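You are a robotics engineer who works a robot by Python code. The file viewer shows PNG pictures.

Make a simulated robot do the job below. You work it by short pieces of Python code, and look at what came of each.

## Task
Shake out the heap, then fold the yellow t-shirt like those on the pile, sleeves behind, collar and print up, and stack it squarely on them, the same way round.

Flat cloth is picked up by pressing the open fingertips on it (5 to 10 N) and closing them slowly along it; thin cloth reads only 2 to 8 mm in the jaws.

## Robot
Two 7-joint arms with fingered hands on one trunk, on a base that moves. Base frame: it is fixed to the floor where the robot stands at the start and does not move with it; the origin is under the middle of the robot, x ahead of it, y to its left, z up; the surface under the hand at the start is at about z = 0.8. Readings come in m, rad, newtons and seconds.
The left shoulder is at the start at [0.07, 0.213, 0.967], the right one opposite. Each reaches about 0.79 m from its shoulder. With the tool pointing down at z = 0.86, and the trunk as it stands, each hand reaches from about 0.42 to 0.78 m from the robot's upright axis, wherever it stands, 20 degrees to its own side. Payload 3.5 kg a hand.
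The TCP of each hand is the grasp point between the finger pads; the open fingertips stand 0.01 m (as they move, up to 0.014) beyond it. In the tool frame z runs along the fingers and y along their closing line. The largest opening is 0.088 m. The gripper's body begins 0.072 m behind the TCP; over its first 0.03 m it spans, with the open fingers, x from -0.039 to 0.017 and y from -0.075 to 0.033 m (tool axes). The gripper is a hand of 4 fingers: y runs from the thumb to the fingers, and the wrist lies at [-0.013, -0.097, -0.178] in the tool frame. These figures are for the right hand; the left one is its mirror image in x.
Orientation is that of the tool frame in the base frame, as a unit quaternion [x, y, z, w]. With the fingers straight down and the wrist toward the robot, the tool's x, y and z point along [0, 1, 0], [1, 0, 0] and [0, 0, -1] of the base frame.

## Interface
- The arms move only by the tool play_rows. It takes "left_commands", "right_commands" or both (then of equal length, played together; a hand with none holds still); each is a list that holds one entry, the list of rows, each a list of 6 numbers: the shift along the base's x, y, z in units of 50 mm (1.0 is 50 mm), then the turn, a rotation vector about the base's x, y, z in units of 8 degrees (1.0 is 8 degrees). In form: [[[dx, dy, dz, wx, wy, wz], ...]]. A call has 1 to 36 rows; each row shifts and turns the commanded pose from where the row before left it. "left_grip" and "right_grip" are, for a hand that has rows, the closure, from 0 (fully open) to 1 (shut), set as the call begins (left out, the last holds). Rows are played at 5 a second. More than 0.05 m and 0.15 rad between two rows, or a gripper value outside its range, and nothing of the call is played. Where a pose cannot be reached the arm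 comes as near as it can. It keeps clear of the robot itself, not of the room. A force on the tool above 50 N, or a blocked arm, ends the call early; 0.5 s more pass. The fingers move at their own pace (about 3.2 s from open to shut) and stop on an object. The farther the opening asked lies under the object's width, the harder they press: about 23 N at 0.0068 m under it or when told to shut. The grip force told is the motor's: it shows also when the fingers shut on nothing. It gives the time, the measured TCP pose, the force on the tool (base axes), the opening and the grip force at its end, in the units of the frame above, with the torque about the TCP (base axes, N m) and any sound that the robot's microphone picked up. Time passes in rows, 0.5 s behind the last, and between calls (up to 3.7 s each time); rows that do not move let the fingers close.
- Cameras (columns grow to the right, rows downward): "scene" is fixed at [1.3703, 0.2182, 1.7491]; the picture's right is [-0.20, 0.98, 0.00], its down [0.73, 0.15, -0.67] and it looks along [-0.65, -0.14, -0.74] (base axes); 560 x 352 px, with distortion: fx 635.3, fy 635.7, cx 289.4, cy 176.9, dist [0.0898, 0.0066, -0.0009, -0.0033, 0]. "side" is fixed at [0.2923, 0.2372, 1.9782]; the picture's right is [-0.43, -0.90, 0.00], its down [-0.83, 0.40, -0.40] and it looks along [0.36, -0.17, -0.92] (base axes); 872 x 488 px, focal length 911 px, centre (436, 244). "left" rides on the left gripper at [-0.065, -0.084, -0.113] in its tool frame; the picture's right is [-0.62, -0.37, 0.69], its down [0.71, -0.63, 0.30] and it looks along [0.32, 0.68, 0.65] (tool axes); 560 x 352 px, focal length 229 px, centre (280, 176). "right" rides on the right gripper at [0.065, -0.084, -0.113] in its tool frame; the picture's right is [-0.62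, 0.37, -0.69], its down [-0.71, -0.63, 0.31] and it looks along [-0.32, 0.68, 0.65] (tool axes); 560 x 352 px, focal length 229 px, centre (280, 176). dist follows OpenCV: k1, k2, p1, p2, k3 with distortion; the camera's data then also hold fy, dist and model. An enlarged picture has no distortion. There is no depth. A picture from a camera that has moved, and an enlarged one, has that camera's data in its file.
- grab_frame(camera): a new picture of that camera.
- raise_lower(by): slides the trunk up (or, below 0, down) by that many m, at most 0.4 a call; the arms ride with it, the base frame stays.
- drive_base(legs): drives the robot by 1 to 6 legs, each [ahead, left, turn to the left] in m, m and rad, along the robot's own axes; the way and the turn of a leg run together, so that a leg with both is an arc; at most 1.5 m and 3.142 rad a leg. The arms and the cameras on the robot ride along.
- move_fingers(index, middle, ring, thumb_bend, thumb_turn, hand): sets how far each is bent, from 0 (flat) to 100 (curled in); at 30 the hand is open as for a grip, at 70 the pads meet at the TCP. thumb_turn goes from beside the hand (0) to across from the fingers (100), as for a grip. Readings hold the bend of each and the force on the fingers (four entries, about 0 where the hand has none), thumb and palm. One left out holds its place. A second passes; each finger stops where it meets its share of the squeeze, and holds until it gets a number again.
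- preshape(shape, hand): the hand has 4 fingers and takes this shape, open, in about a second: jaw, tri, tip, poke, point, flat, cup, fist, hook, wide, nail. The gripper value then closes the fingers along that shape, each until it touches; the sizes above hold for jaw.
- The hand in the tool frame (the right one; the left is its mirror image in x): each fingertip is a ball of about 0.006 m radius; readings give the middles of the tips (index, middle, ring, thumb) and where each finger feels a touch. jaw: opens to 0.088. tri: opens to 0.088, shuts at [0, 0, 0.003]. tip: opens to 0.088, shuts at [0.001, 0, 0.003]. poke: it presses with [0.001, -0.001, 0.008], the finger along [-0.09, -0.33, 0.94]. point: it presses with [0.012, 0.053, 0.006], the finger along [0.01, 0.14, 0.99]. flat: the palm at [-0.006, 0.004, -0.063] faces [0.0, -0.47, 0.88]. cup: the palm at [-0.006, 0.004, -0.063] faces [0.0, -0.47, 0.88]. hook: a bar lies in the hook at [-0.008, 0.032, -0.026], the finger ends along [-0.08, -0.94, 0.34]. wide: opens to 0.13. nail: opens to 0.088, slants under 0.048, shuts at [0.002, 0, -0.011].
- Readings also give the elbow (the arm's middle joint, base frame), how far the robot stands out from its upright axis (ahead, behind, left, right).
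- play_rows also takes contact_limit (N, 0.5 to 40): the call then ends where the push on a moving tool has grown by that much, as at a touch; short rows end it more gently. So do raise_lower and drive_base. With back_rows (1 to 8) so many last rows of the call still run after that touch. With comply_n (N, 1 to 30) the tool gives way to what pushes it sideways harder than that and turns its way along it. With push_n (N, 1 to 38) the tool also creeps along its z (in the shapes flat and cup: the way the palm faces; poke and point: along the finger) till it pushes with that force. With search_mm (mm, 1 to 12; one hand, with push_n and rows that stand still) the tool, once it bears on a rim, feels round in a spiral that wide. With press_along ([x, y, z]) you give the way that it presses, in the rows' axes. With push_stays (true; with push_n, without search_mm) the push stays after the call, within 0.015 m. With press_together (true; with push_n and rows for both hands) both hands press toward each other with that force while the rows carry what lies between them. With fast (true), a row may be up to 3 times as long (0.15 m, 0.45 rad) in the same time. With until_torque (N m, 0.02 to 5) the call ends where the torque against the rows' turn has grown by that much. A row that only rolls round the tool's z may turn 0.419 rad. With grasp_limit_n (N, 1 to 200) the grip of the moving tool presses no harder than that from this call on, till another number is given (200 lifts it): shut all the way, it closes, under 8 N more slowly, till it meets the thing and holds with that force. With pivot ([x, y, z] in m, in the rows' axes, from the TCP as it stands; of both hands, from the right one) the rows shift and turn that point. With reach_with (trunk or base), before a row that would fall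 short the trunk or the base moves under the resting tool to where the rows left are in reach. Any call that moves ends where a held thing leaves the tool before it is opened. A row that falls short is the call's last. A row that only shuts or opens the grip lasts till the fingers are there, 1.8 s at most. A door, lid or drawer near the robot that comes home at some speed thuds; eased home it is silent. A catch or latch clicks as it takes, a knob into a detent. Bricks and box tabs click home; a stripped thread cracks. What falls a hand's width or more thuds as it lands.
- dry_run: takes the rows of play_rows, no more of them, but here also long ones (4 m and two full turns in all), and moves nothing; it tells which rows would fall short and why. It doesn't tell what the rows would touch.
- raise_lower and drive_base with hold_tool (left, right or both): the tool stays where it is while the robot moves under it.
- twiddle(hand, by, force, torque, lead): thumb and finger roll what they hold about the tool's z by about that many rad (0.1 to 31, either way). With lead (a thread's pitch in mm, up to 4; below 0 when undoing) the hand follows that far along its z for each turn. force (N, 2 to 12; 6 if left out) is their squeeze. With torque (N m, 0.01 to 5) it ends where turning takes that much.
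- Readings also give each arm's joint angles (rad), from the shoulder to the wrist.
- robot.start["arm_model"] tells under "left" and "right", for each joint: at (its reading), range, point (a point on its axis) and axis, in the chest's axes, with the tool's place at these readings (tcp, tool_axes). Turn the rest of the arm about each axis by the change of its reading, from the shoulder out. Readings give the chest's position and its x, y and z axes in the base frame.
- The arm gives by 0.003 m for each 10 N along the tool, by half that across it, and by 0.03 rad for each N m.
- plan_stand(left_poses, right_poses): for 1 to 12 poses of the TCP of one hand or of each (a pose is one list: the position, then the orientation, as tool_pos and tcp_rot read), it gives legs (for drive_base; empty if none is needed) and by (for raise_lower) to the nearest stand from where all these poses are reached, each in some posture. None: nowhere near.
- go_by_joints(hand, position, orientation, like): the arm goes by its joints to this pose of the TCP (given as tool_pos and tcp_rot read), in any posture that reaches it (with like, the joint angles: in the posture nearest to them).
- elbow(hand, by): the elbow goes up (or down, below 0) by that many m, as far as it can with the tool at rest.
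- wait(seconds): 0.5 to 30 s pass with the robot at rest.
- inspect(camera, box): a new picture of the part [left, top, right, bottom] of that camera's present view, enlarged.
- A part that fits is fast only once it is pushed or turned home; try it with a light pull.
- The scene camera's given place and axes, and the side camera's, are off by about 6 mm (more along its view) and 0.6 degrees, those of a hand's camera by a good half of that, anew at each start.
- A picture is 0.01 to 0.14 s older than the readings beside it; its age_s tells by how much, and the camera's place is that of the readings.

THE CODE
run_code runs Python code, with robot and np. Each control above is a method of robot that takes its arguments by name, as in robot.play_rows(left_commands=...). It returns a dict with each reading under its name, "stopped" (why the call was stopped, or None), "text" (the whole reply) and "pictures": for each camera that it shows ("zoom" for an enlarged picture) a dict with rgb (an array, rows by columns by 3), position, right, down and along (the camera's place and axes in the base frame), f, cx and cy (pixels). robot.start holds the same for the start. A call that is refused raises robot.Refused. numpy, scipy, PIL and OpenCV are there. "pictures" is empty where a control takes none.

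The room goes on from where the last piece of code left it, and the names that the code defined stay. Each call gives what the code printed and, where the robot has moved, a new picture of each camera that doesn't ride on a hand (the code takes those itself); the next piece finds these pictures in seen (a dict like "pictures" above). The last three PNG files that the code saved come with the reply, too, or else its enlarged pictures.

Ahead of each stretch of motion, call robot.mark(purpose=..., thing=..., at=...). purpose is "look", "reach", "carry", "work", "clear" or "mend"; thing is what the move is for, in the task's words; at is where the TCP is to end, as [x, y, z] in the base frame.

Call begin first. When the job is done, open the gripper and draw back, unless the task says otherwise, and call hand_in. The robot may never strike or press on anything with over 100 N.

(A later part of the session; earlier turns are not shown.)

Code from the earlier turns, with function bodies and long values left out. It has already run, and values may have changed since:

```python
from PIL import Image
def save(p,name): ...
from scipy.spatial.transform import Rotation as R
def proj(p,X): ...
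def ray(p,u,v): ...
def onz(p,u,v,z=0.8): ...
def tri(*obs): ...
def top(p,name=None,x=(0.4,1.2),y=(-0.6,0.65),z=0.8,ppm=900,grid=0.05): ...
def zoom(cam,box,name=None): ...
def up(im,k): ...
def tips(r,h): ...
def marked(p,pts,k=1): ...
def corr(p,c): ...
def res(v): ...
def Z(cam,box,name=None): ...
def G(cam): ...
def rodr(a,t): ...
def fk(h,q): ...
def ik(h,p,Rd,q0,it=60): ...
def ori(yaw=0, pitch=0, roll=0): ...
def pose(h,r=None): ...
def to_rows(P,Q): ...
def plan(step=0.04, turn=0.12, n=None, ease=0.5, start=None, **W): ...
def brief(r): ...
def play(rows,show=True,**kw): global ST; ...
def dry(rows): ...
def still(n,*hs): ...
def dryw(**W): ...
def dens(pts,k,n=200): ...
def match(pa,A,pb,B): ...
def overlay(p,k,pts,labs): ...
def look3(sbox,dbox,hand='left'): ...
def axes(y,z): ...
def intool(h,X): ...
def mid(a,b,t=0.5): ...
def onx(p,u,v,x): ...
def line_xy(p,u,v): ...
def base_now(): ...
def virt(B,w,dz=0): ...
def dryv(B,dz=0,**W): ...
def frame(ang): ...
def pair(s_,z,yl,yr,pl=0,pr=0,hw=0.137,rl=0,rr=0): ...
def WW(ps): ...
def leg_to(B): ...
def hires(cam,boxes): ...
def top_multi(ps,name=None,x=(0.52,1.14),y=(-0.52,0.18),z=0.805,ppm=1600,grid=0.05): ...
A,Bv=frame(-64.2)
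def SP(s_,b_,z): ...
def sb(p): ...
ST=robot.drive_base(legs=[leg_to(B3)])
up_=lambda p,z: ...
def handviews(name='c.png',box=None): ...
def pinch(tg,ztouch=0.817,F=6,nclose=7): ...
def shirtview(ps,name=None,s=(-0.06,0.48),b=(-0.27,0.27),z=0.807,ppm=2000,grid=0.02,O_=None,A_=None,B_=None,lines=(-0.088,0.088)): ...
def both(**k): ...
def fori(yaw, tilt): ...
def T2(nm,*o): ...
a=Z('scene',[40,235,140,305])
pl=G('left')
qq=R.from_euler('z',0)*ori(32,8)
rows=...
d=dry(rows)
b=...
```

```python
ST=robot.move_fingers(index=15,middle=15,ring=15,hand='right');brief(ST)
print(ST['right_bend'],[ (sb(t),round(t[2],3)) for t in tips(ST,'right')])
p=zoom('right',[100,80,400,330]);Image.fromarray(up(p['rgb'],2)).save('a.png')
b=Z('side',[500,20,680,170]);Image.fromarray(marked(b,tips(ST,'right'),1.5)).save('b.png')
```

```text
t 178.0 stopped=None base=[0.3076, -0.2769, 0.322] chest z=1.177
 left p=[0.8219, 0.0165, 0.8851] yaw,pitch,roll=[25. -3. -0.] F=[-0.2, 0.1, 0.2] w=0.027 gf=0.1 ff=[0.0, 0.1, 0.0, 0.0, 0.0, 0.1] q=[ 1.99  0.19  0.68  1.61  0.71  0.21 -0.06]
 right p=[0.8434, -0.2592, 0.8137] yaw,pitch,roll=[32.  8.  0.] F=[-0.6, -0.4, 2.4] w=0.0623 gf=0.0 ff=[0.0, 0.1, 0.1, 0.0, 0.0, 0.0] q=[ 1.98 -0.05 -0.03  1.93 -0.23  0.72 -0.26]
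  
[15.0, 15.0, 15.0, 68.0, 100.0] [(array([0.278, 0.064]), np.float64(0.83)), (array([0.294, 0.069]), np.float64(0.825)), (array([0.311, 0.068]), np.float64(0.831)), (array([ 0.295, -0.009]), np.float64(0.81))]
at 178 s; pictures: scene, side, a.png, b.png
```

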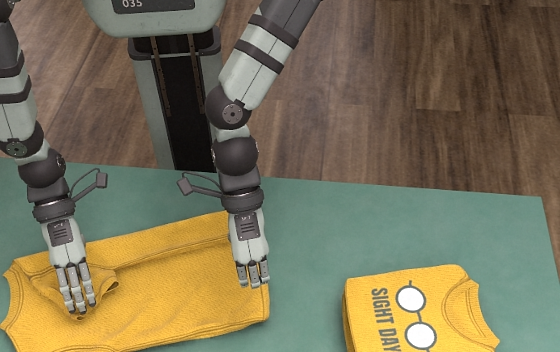

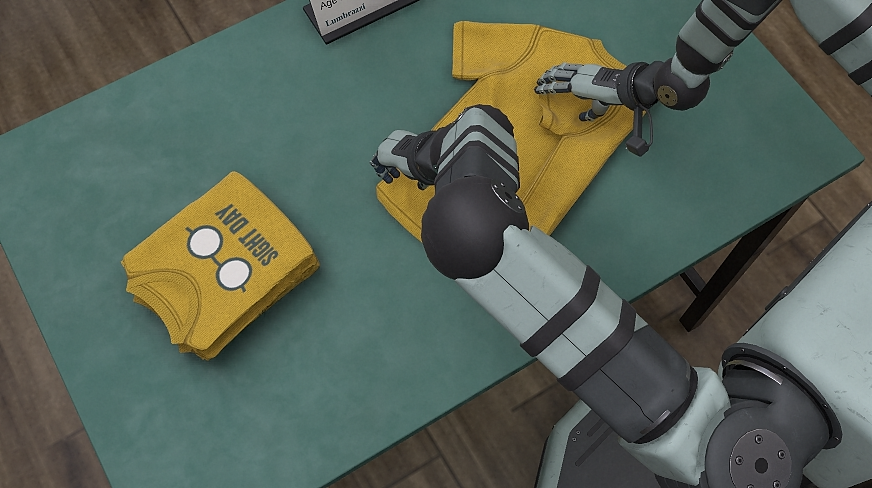

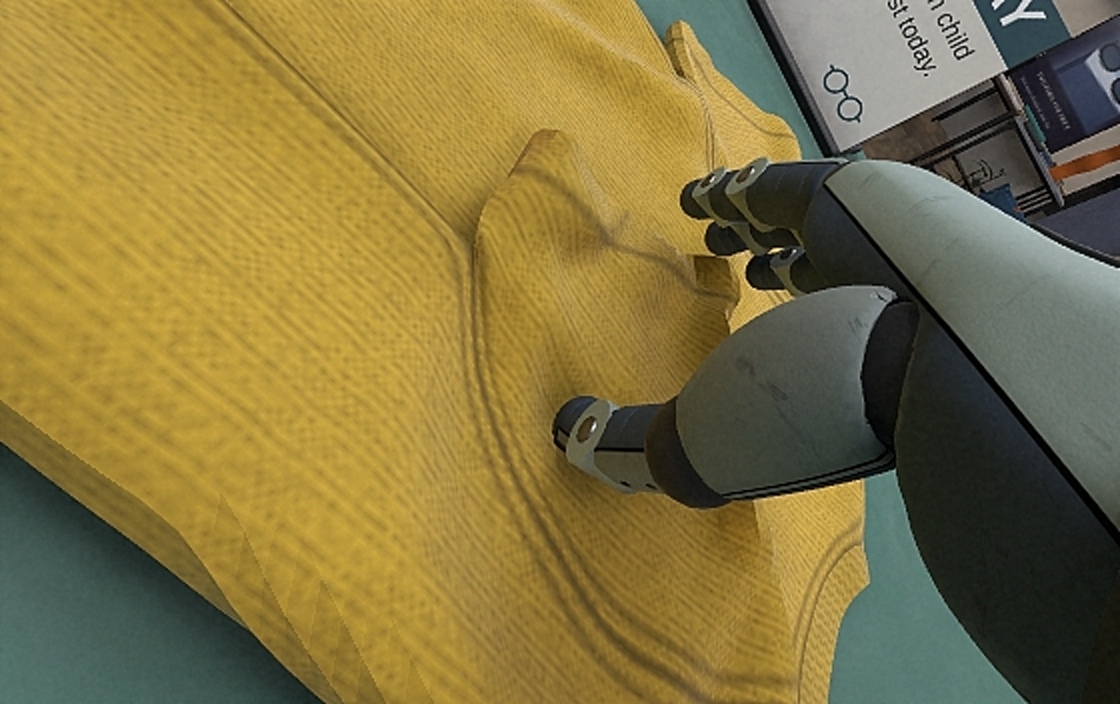

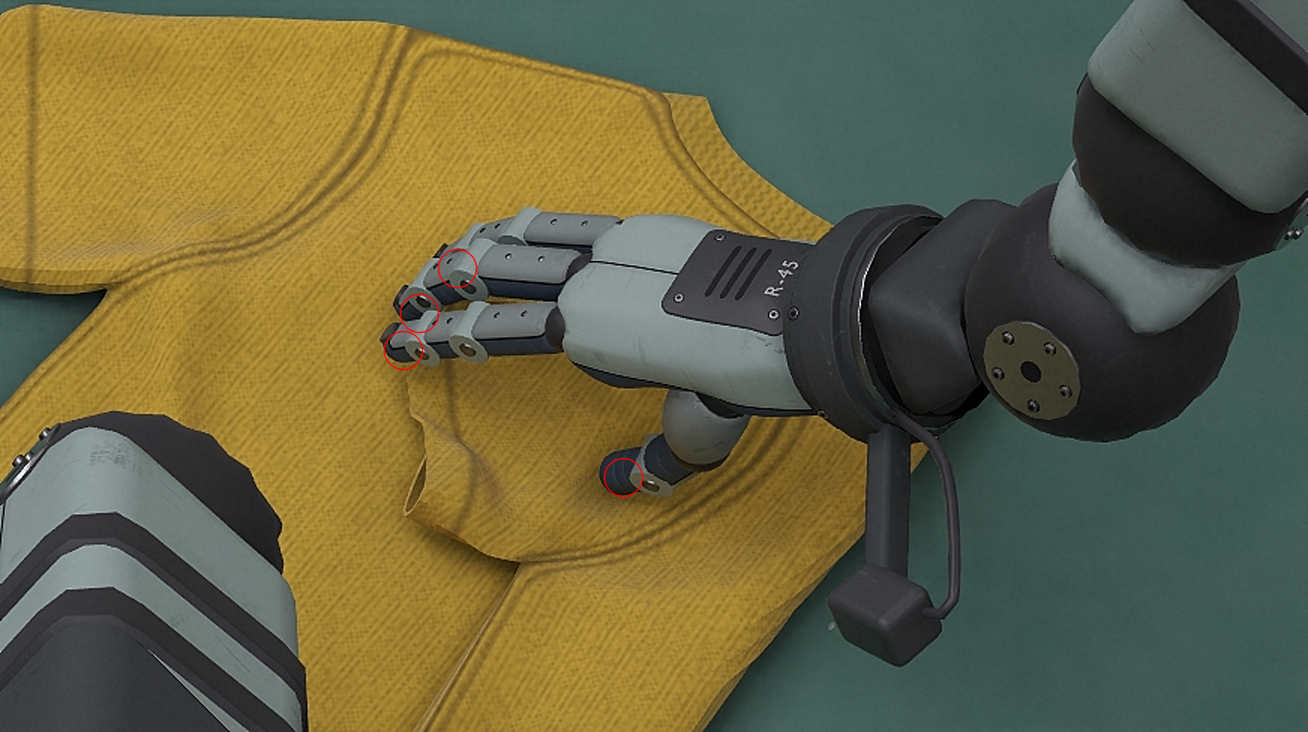

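```python
robot.mark(purpose='reach',thing='yellow t-shirt, far side and sleeve',at=list(map(float,SP(0.306,0.235,0.81))))
rows=plan(step=0.025,turn=0.1,right=[(SP(0.294,0.005,0.852),ori(30,6)),(SP(0.30,0.17,0.875),ori(26,0))])
play(rows,right_grip=0.72,show=False)
b0=base_now();B4=[b0[0]+0.06*Bv[0],b0[1]+0.06*Bv[1],b0[2]]
ST=robot.drive_base(legs=[leg_to(B4)]);brief(ST);print(base_now())
print(sb(pose('left')[0]),sb(pose('right')[0]))
both()
```

```text
t 182.2 stopped=None base=[0.3628, -0.2489, 0.318] chest z=1.176
 left p=[0.8787, 0.0437, 0.8832] yaw,pitch,roll=[25. -3. -0.] F=[0.2, -0.3, 0.0] w=0.027 gf=0.1 ff=[0.0, 0.1, 0.0, 0.1, 0.0, 0.1] q=[ 1.99  0.19  0.68  1.61  0.71  0.21 -0.06]
 right p=[1.0564, -0.1636, 0.8716] yaw,pitch,roll=[26.  0.  0.] F=[0.1, -0.2, 0.4] w=0.0243 gf=0.1 ff=[0.0, 0.1, 0.1, 0.0, 0.0, 0.1] q=[ 1.9  -0.09  0.03  1.12 -0.02 -0.12 -0.02]
  
[ 0.371  -0.2481 18.5129]
[0.036 0.163] [0.3   0.233]
at 182 s; pictures: scene, side, a.png, b.png
```

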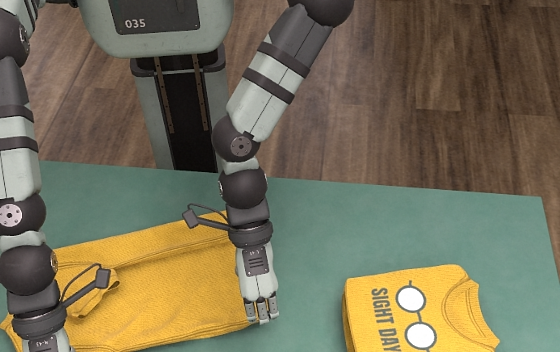

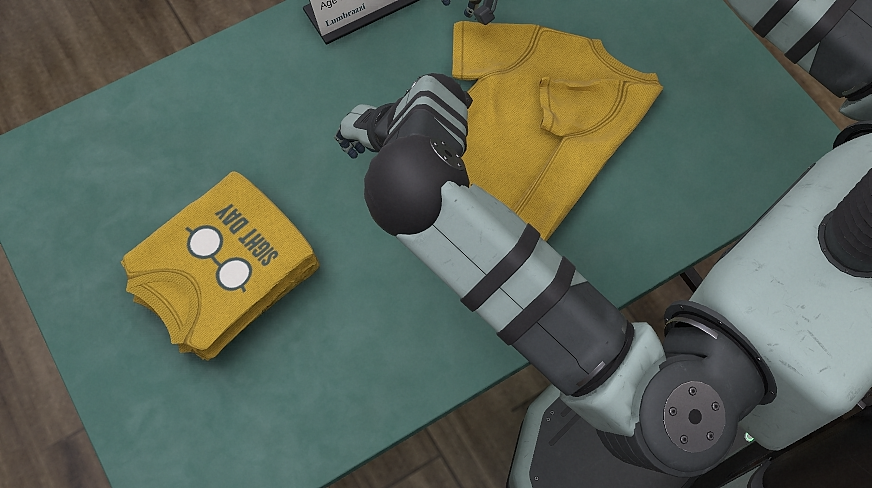

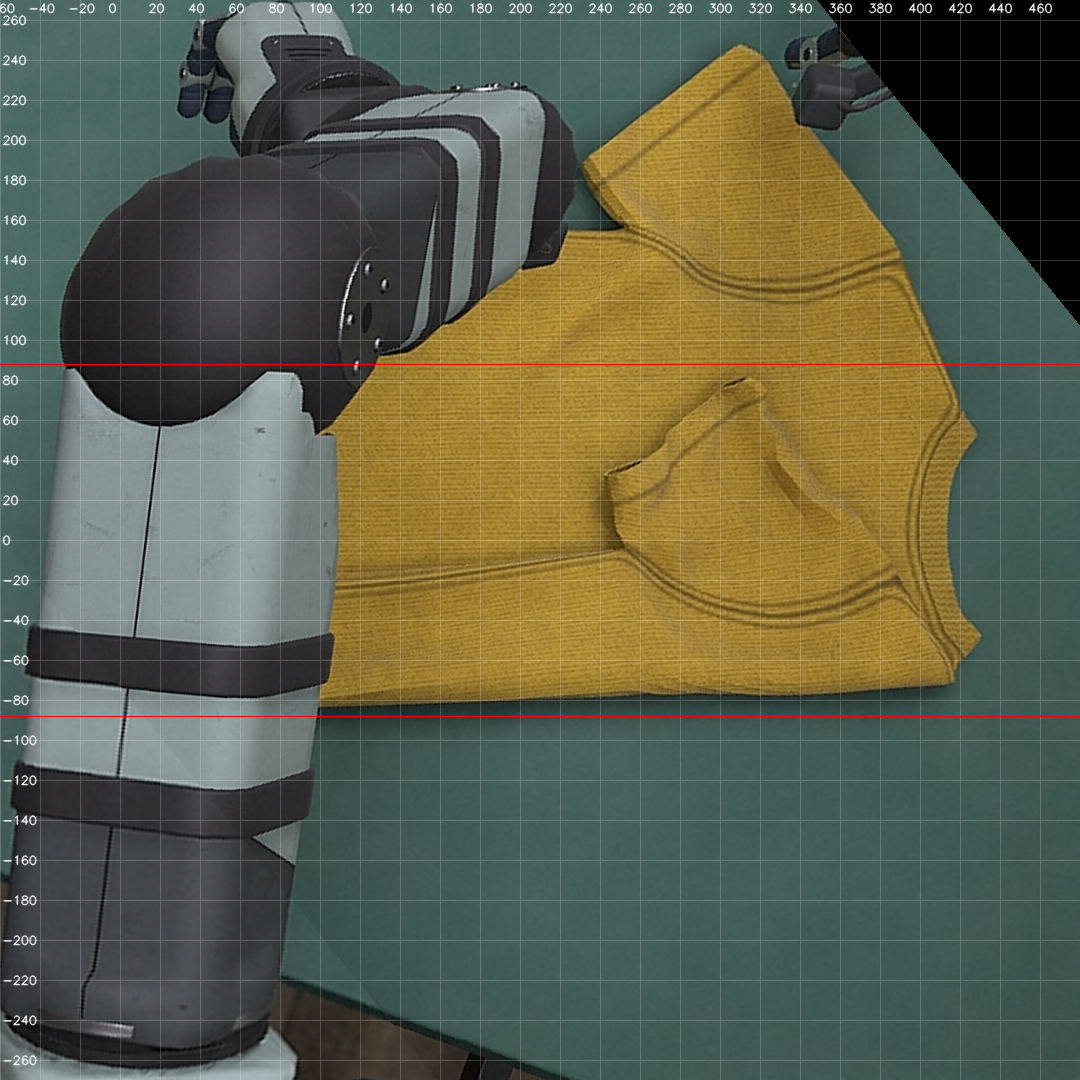

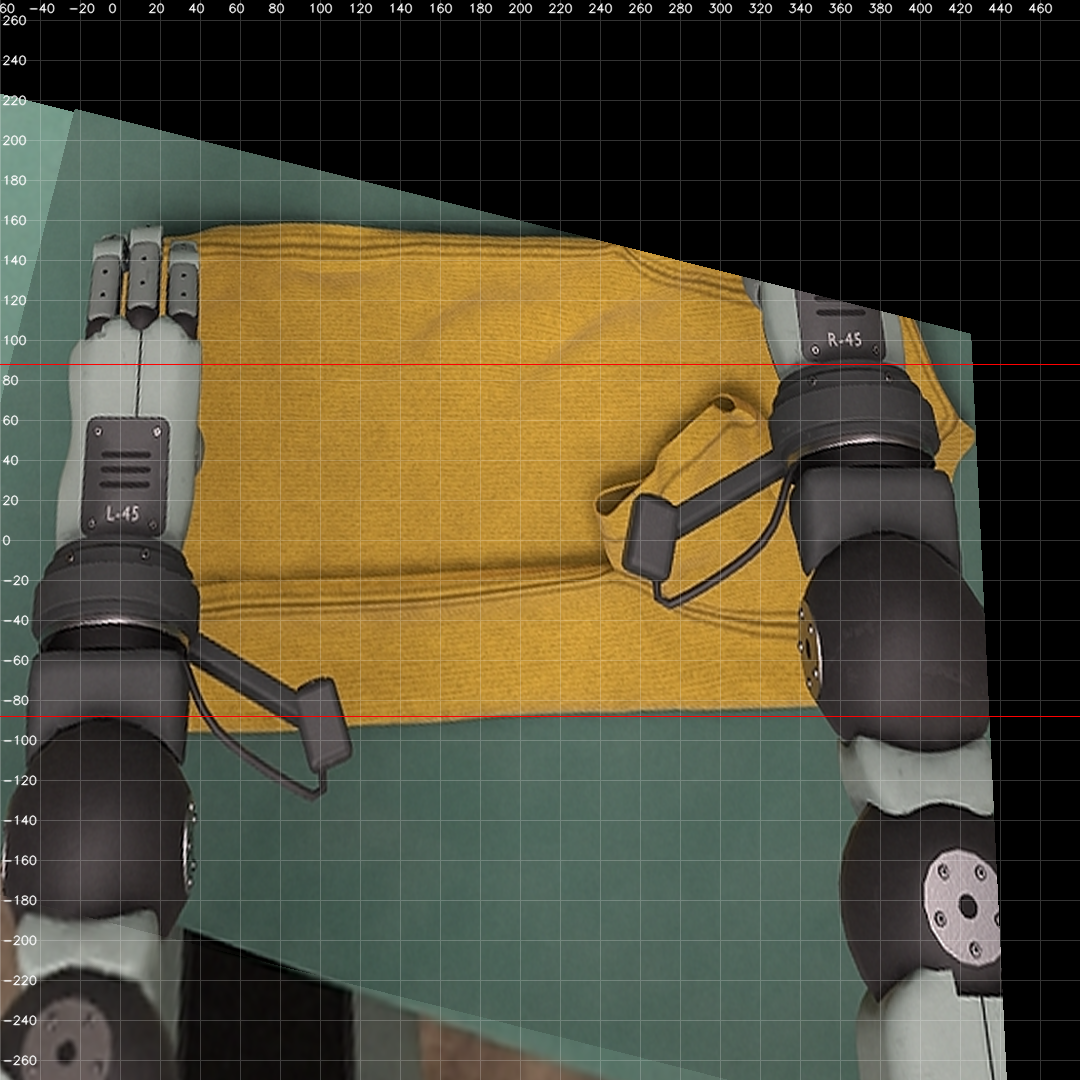

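```python
gL=SP(0.038,0.146,0);gR=SP(0.305,0.233,0)
rows=plan(step=0.02,turn=0.1,left=[(up_(gL,0.835),ori(25.8))],right=[(up_(gR,0.835),ori(30))]);d=dry(rows)
play(rows,left_grip=0.72,right_grip=0.72,show=False)
T=np.vstack([tips(ST,'left'),tips(ST,'right')]);T0=T.copy();T0[:,2]=0.806
ims=[marked(zoom(h,[150,110,400,290]),T0,2) for h in('left','right')];Image.fromarray(np.vstack(ims)).save('c.png')
```

```text
DRY 3 every row is in reach
left fingertips at the last pose, as now bent (base frame): [[0.881, 0.037, 0.833], [0.875, 0.049, 0.834], [0.87, 0.062, 0.837], [0.845, 0.025, 0.834]]
right fingertips at the last pose, as now bent (base frame): [[1.07, -0.156, 0.834], [1.077, -0.168, 0.834], [1.084, -0.18, 0.837], [1.04, -0.179, 0.834]]
at 184 s; pictures: scene, side, c.png
```

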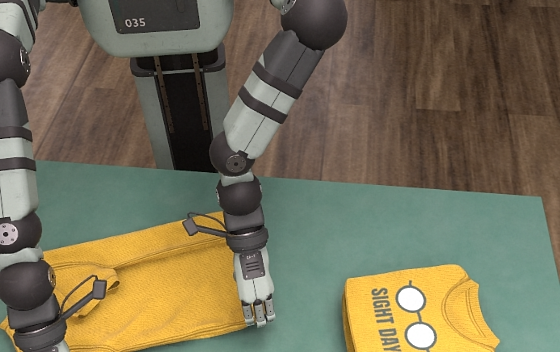

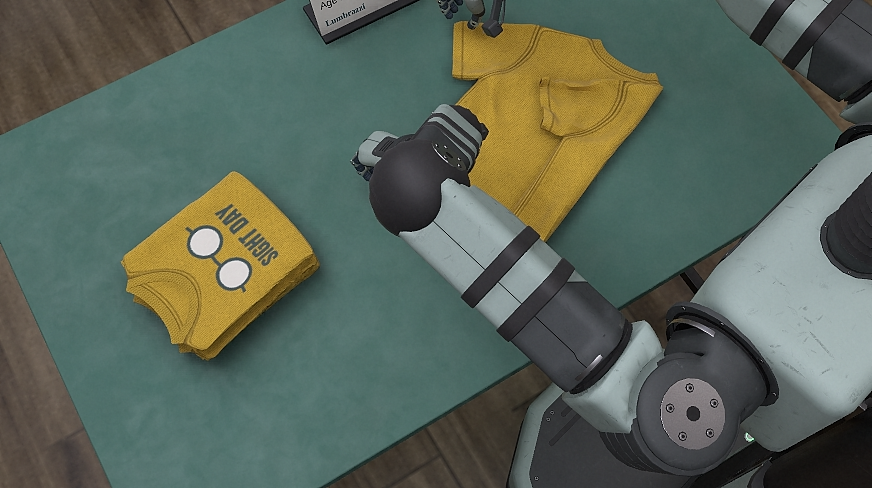

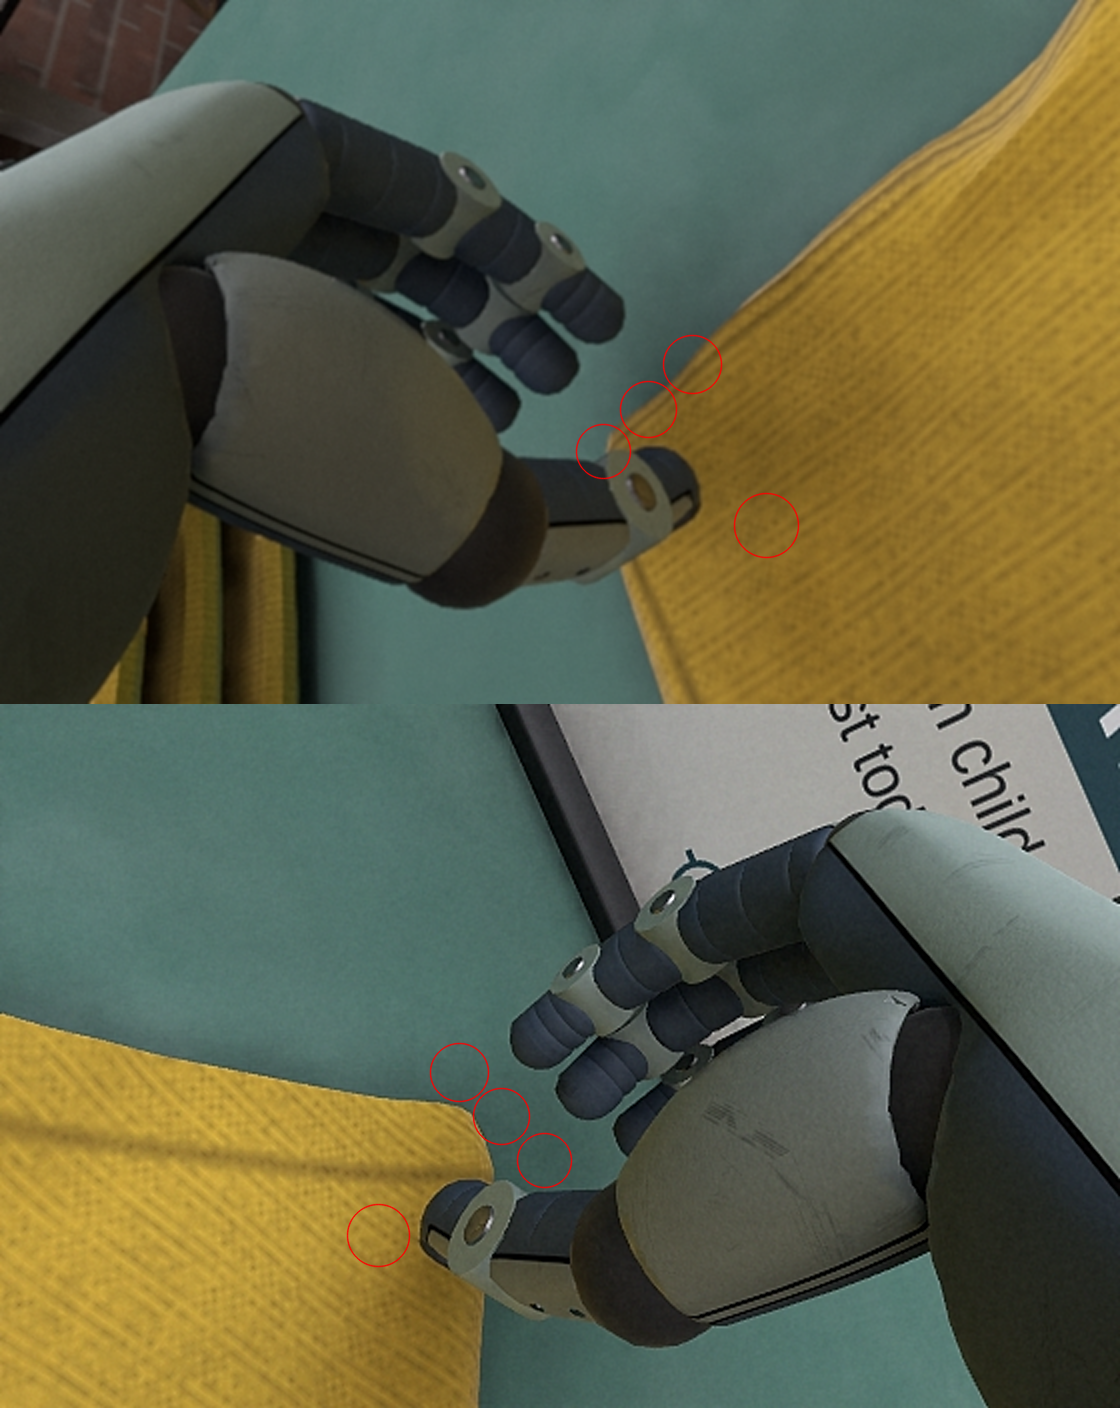

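```python
gL=SP(0.04,0.148,0);gR=SP(0.305,0.232,0)
pinch(dict(left=(gL,ori(25.8)),right=(gR,ori(30))))
handviews(box=[150,110,400,290]);both();print(sb(pose('left')[0]),sb(pose('right')[0]))
```

```text
pressed {'left': ([0.8675, 0.0323, 0.8116], [0.2, 0.3, 6.5]), 'right': ([1.0585, -0.1689, 0.8096], [-1.0, -0.6, 6.7])}
t 189.6 stopped=None base=[0.3628, -0.2489, 0.318] chest z=1.177
 left p=[0.8669, 0.0328, 0.8123] yaw,pitch,roll=[26.  0.  0.] F=[-0.3, 0.4, 6.1] w=0.0 gf=22.7 ff=[0.1, 0.1, 0.1, 0.0, 0.0, 0.0] q=[1.81 0.12 0.62 1.57 0.66 0.4  0.  ]
 right p=[1.0583, -0.1688, 0.8095] yaw,pitch,roll=[30.  0. -0.] F=[-0.7, -0.9, 6.6] w=0.0 gf=22.9 ff=[0.1, 0.1, 0.0, 0.0, 0.0, 0.0] q=[ 1.68 -0.06  0.    0.92 -0.09 -0.12 -0.1 ]
  left joints allow a turn about the tool's z of: [2.269, -1.047] | right joints allow a turn about the tool's z of: [0.873, -0.524]
left [[-0.0059, 0.0008, 0.0028], [0.0078, 0.0029, 0.004], [0.0226, -0.0013, 0.0007], [0.0018, -0.0054, 0.0038]]
right [[0.0048, 0.0002, 0.0032], [-0.0079, 0.0037, 0.0051], [-0.0233, -0.0015, -0.0002], [0.0002, -0.0035, 0.0028]]
[0.04  0.148] [0.305 0.233]
at 190 s; pictures: scene, side, c.png, a.png, b.png
```

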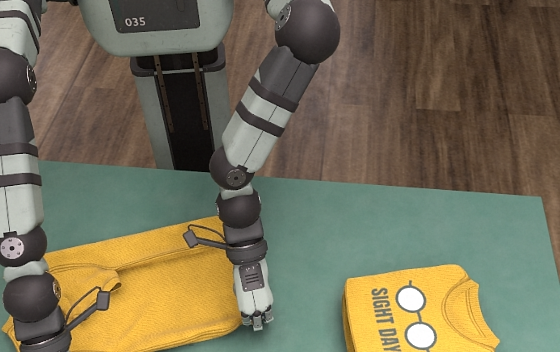

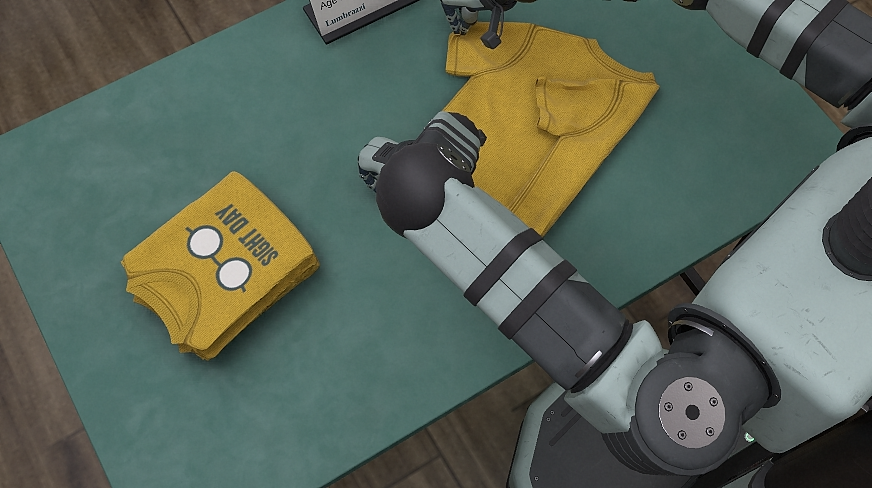

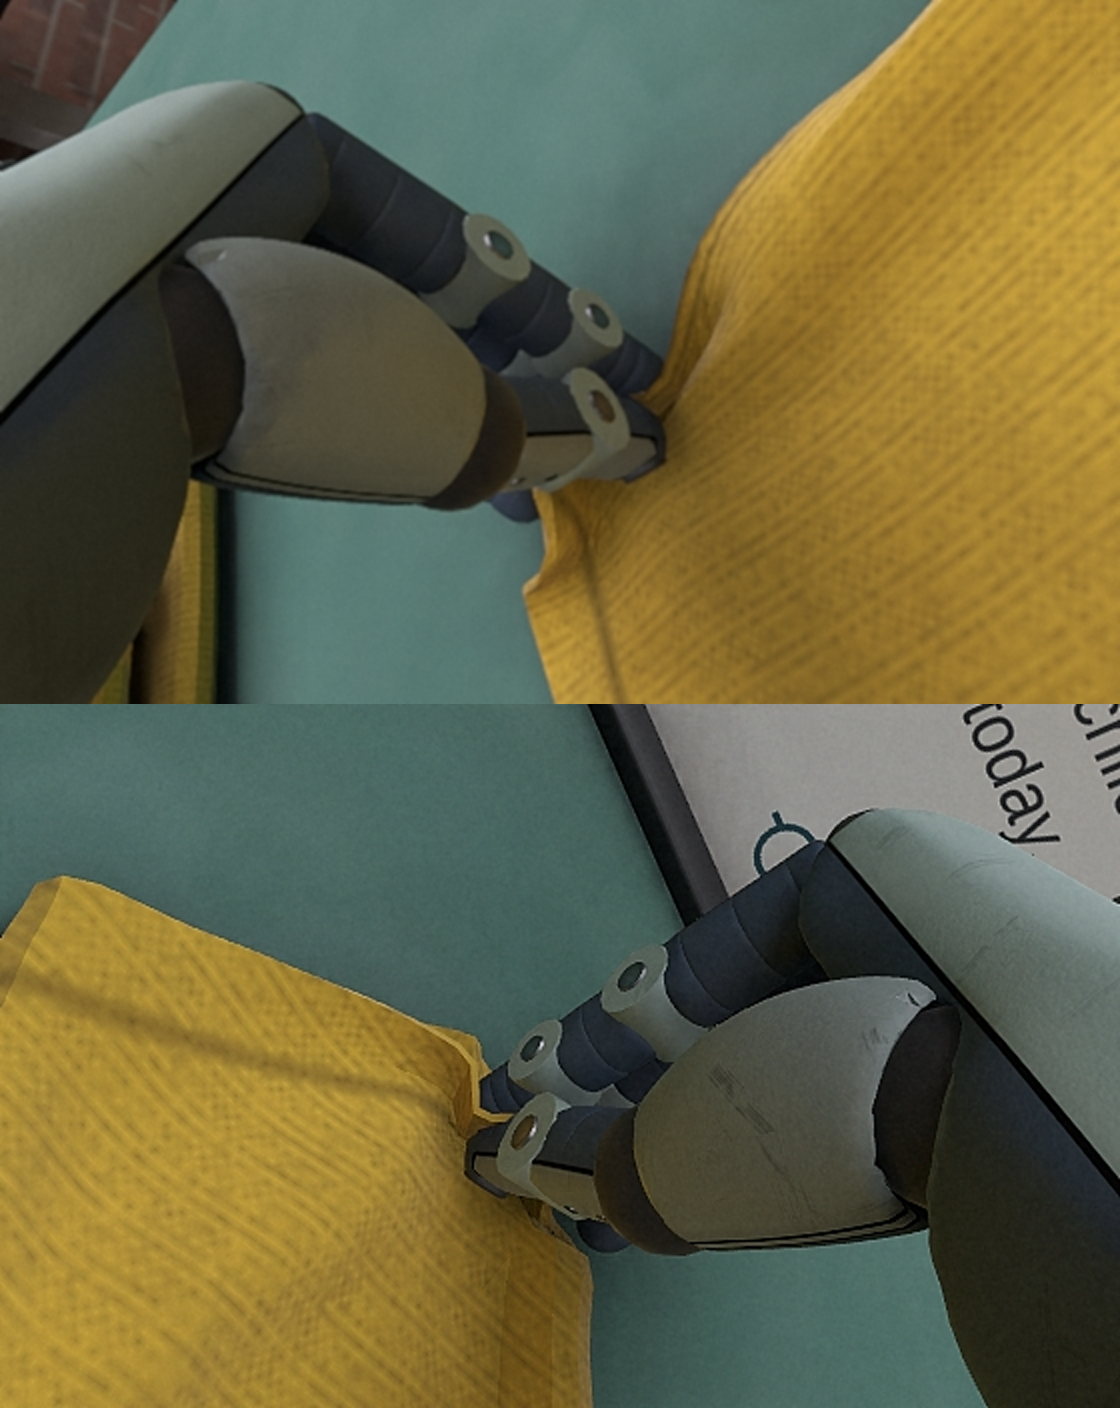

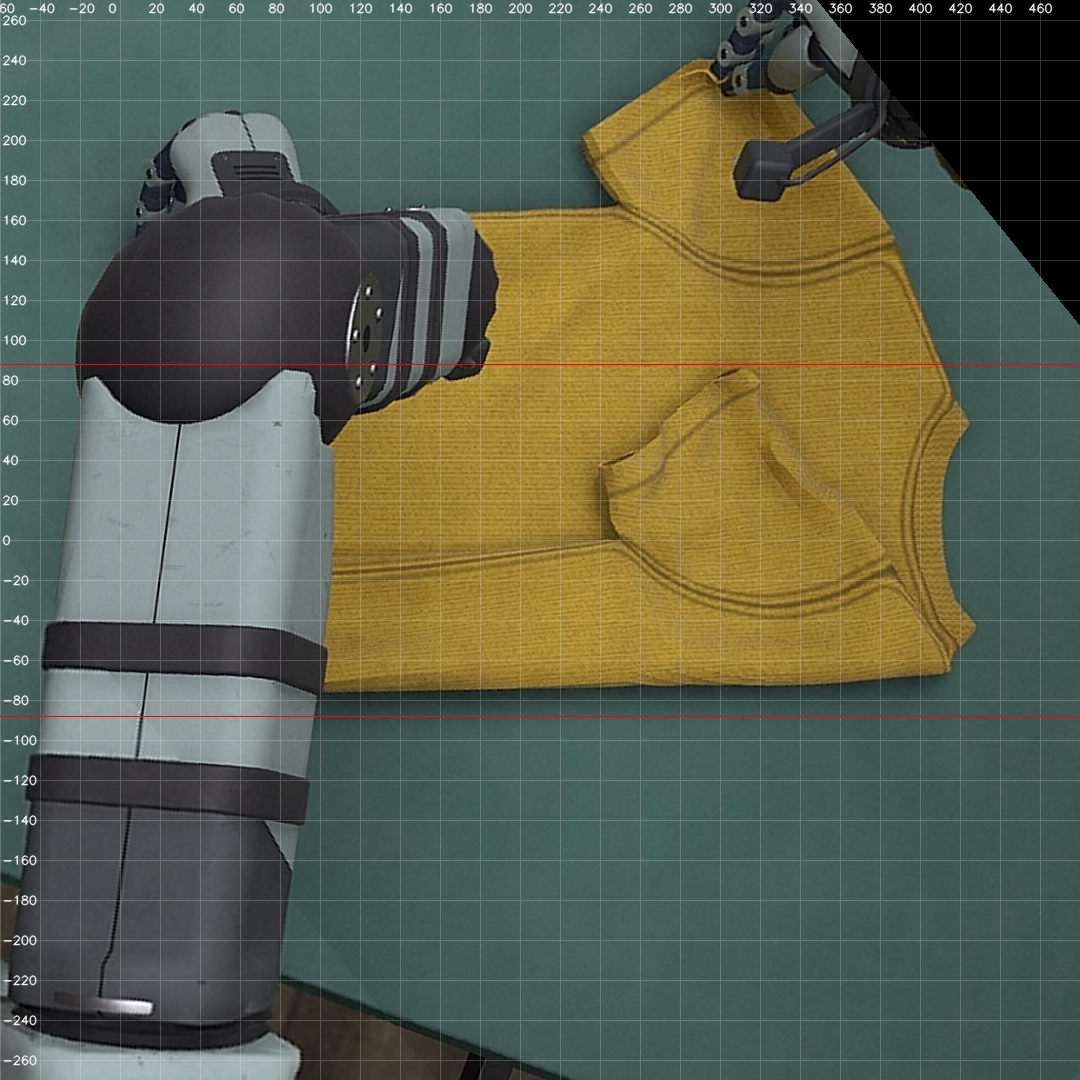

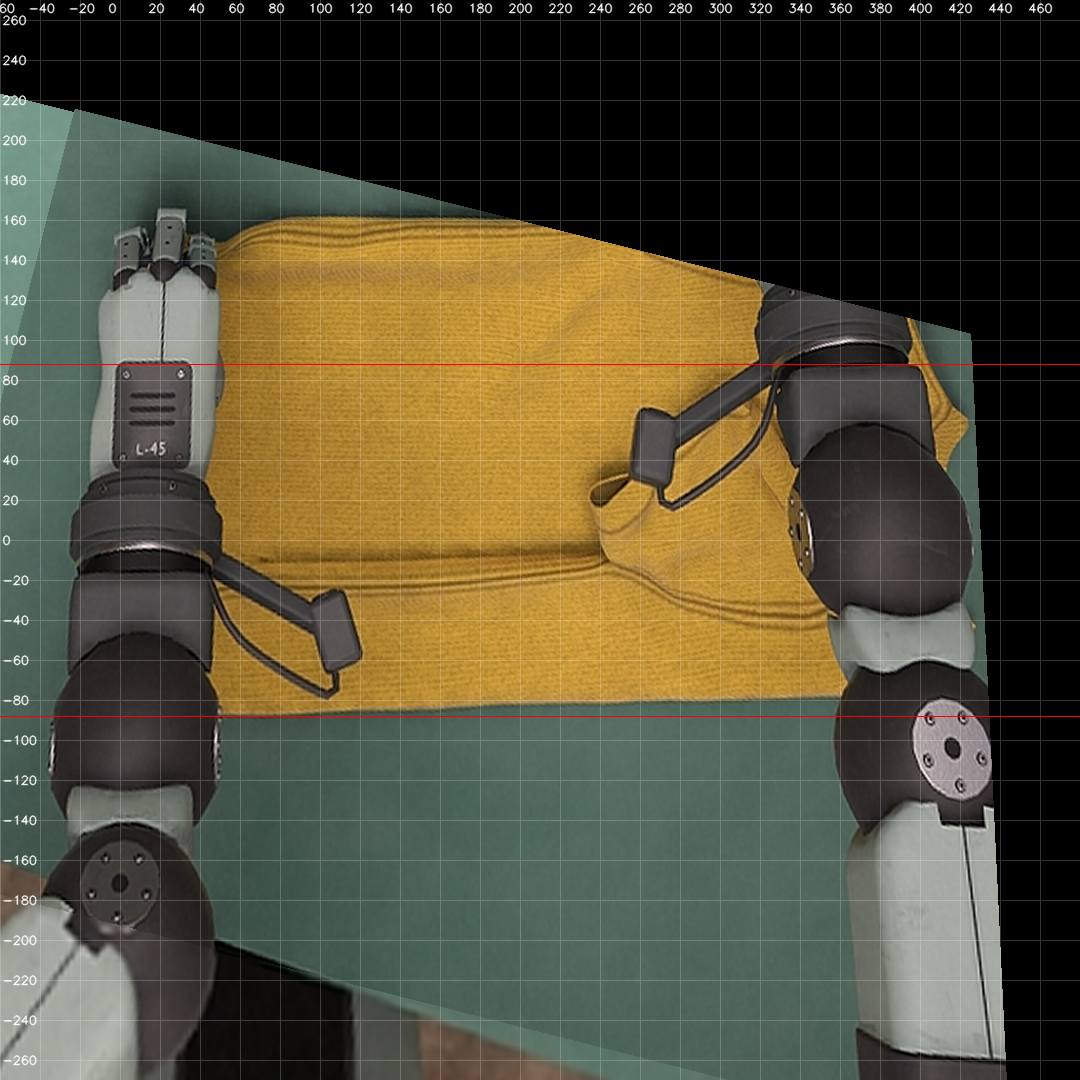

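```python
L=[(SP(0.04,0.134,0.842),fori(25.8,3)),(SP(0.04,0.094,0.864),fori(25.8,12)),(SP(0.04,0.055,0.85),fori(25.8,22)),(SP(0.04,0.036,0.829),fori(25.8,30))]
Rr=[(SP(0.305,0.195,0.885),fori(29,3)),(SP(0.305,0.098,0.928),fori(26,12)),(SP(0.305,0.005,0.892),fori(24,22)),(SP(0.305,-0.038,0.838),fori(22,30))]
rows=plan(step=0.02,turn=0.09,left=L,right=Rr);d=dry(rows)
if 'every row' in d['text']:
    robot.mark(purpose='work',thing='fold the far side and sleeve behind',at=list(map(float,Rr[-1][0])))
    play(rows)
    both(b=(-0.15,0.2));handviews()
```

```text
DRY 21 every row is in reach
left fingertips at the last pose, as now bent (base frame): [[0.771, -0.02, 0.824], [0.767, -0.006, 0.824], [0.755, 0.005, 0.825], [0.762, -0.015, 0.82]]
right fingertips at the last pose, as now bent (base frame): [[0.813, -0.282, 0.832], [0.822, -0.292, 0.831], [0.821, -0.309, 0.832], [0.812, -0.287, 0.83]]
t 196.8 stopped=None base=[0.3628, -0.2489, 0.318] chest z=1.176
 left p=[0.7664, -0.0149, 0.8263] yaw,pitch,roll=[26. 30.  0.] F=[0.2, 0.6, 0.9] w=0.0 gf=23.0 ff=[0.1, 0.0, 0.0, 0.1, 0.0, 0.0] q=[ 0.99  0.5   1.49  2.03  1.16  1.79 -0.27]
 right p=[0.8136, -0.2865, 0.8346] yaw,pitch,roll=[22. 30.  2.] F=[0.0, 0.1, 0.4] w=0.0 gf=23.5 ff=[0.0, 0.0, 0.1, 0.0, 0.0, 0.0] q=[ 1.77 -0.21 -0.12  2.31 -0.22  1.7  -0.  ]
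  left joints allow a turn about the tool's z of: [0.349, -0.524] | right joints allow a turn about the tool's z of: [1.047, -0.175]
at 197 s; pictures: scene, side, a.png, b.png, c.png
```

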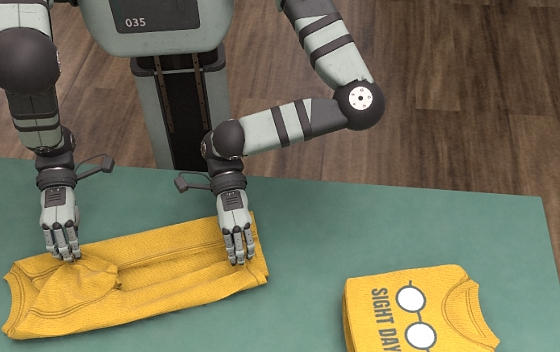

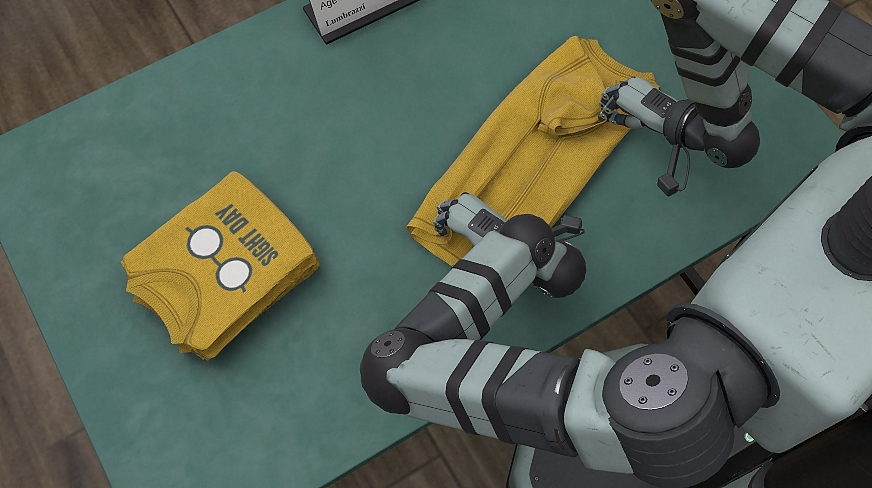

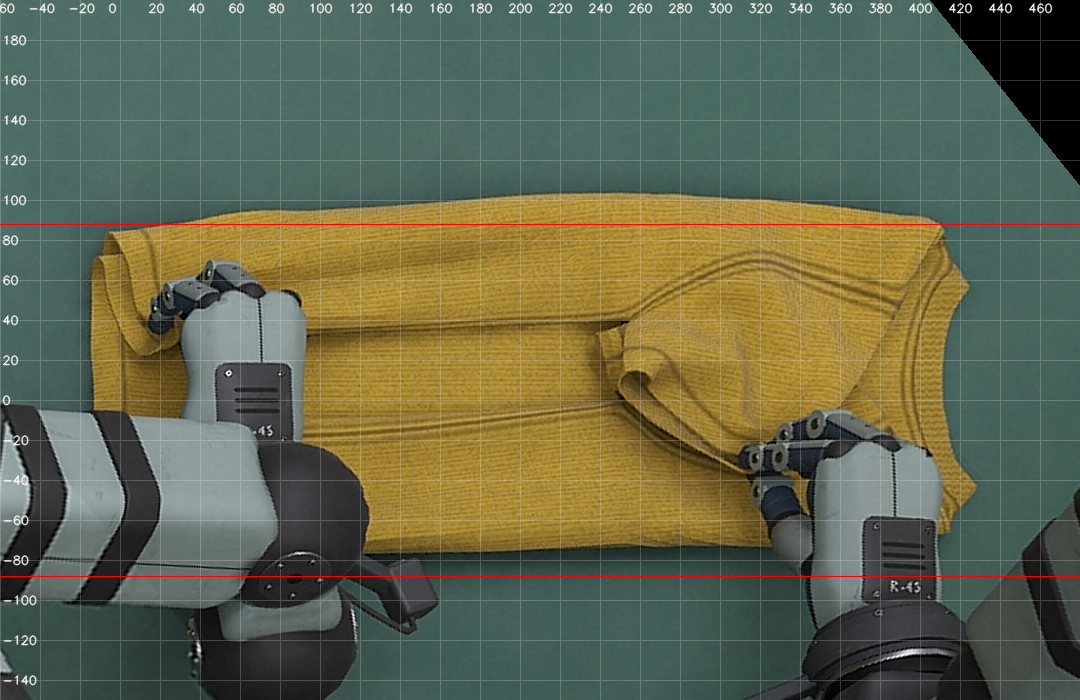

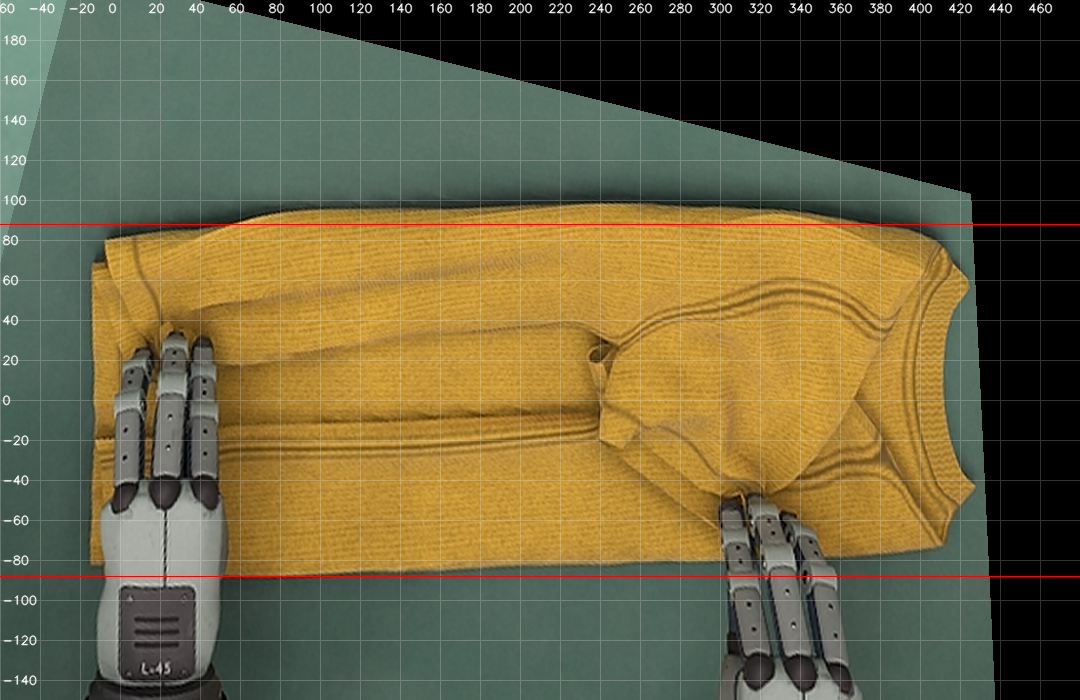

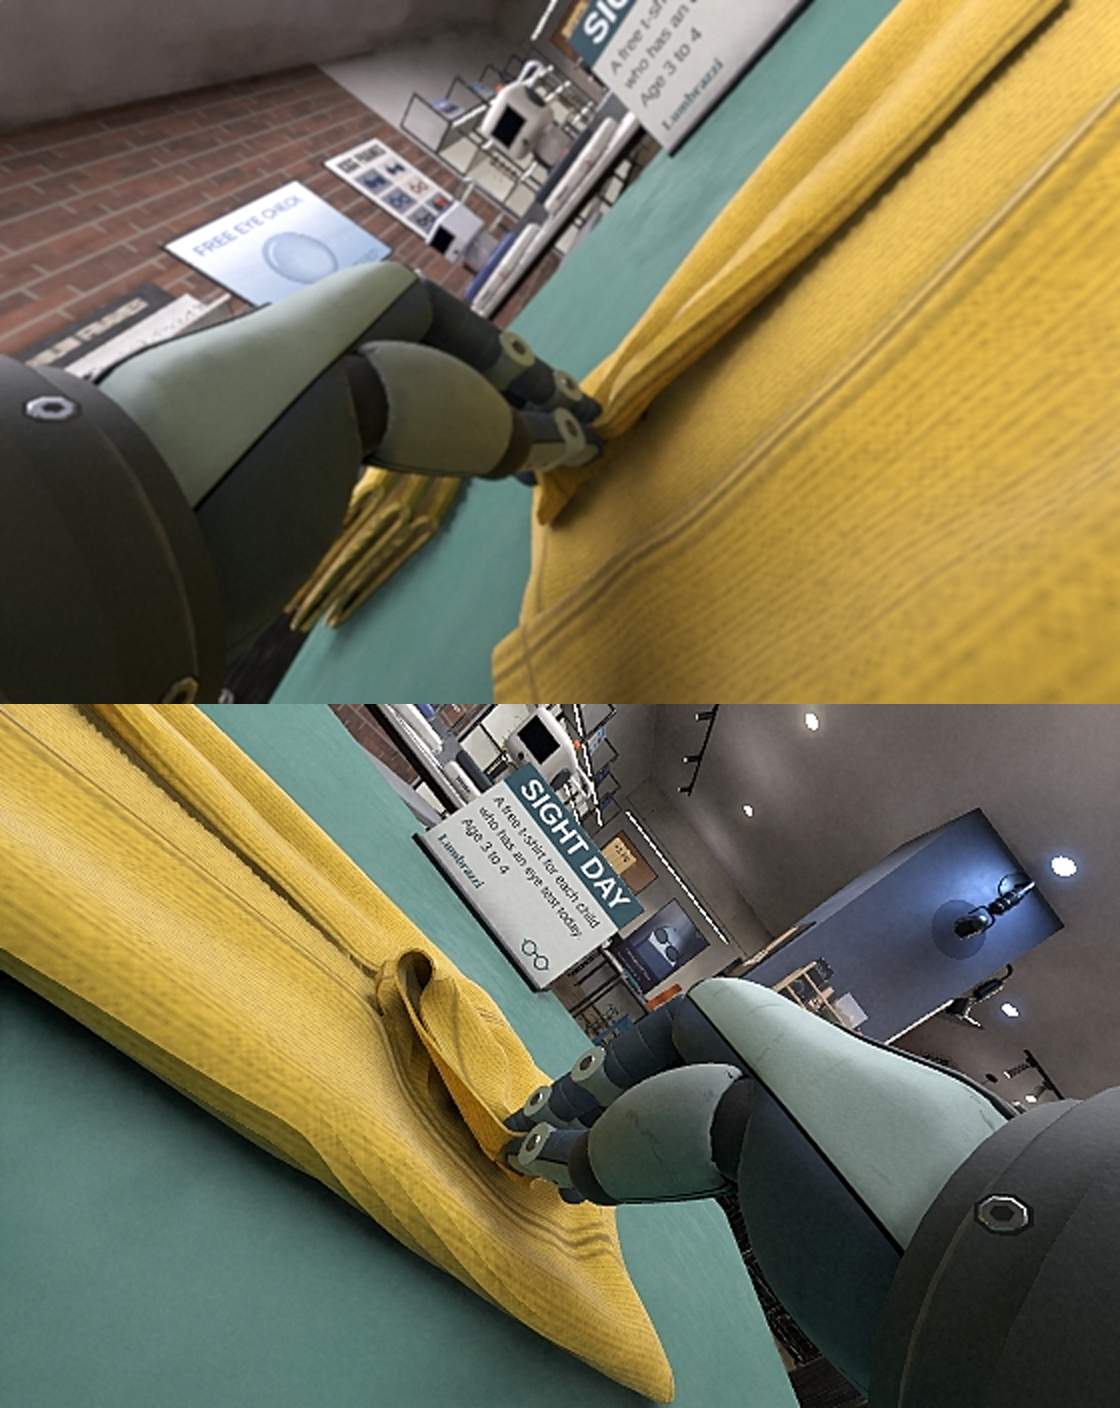

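```python
print(ST.keys())
both()
```

```text
dict_keys(['stopped', 'text', 't', 'left_tool_pos', 'left_tcp_rot', 'left_force', 'left_torque', 'left_gripper_width', 'left_gripper_force', 'left_shape', 'left_bend', 'left_finger forces', 'left_fingertips', 'left_joint angles', 'left_elbow', 'right_tool_pos', 'right_tcp_rot', 'right_force', 'right_torque', 'right_gripper_width', 'right_gripper_force', 'right_shape', 'right_bend', 'right_finger forces', 'right_fingertips', 'right_joint angles', 'right_elbow', "left joints allow a turn about the tool's z of", "right joints allow a turn about the tool's z of", 'trunk travel left (down, up)', 'robot x, y, heading', 'stands out', 'chest position', 'chest axes', 'pictures'])
at 197 s; pictures: a.png, b.png
```

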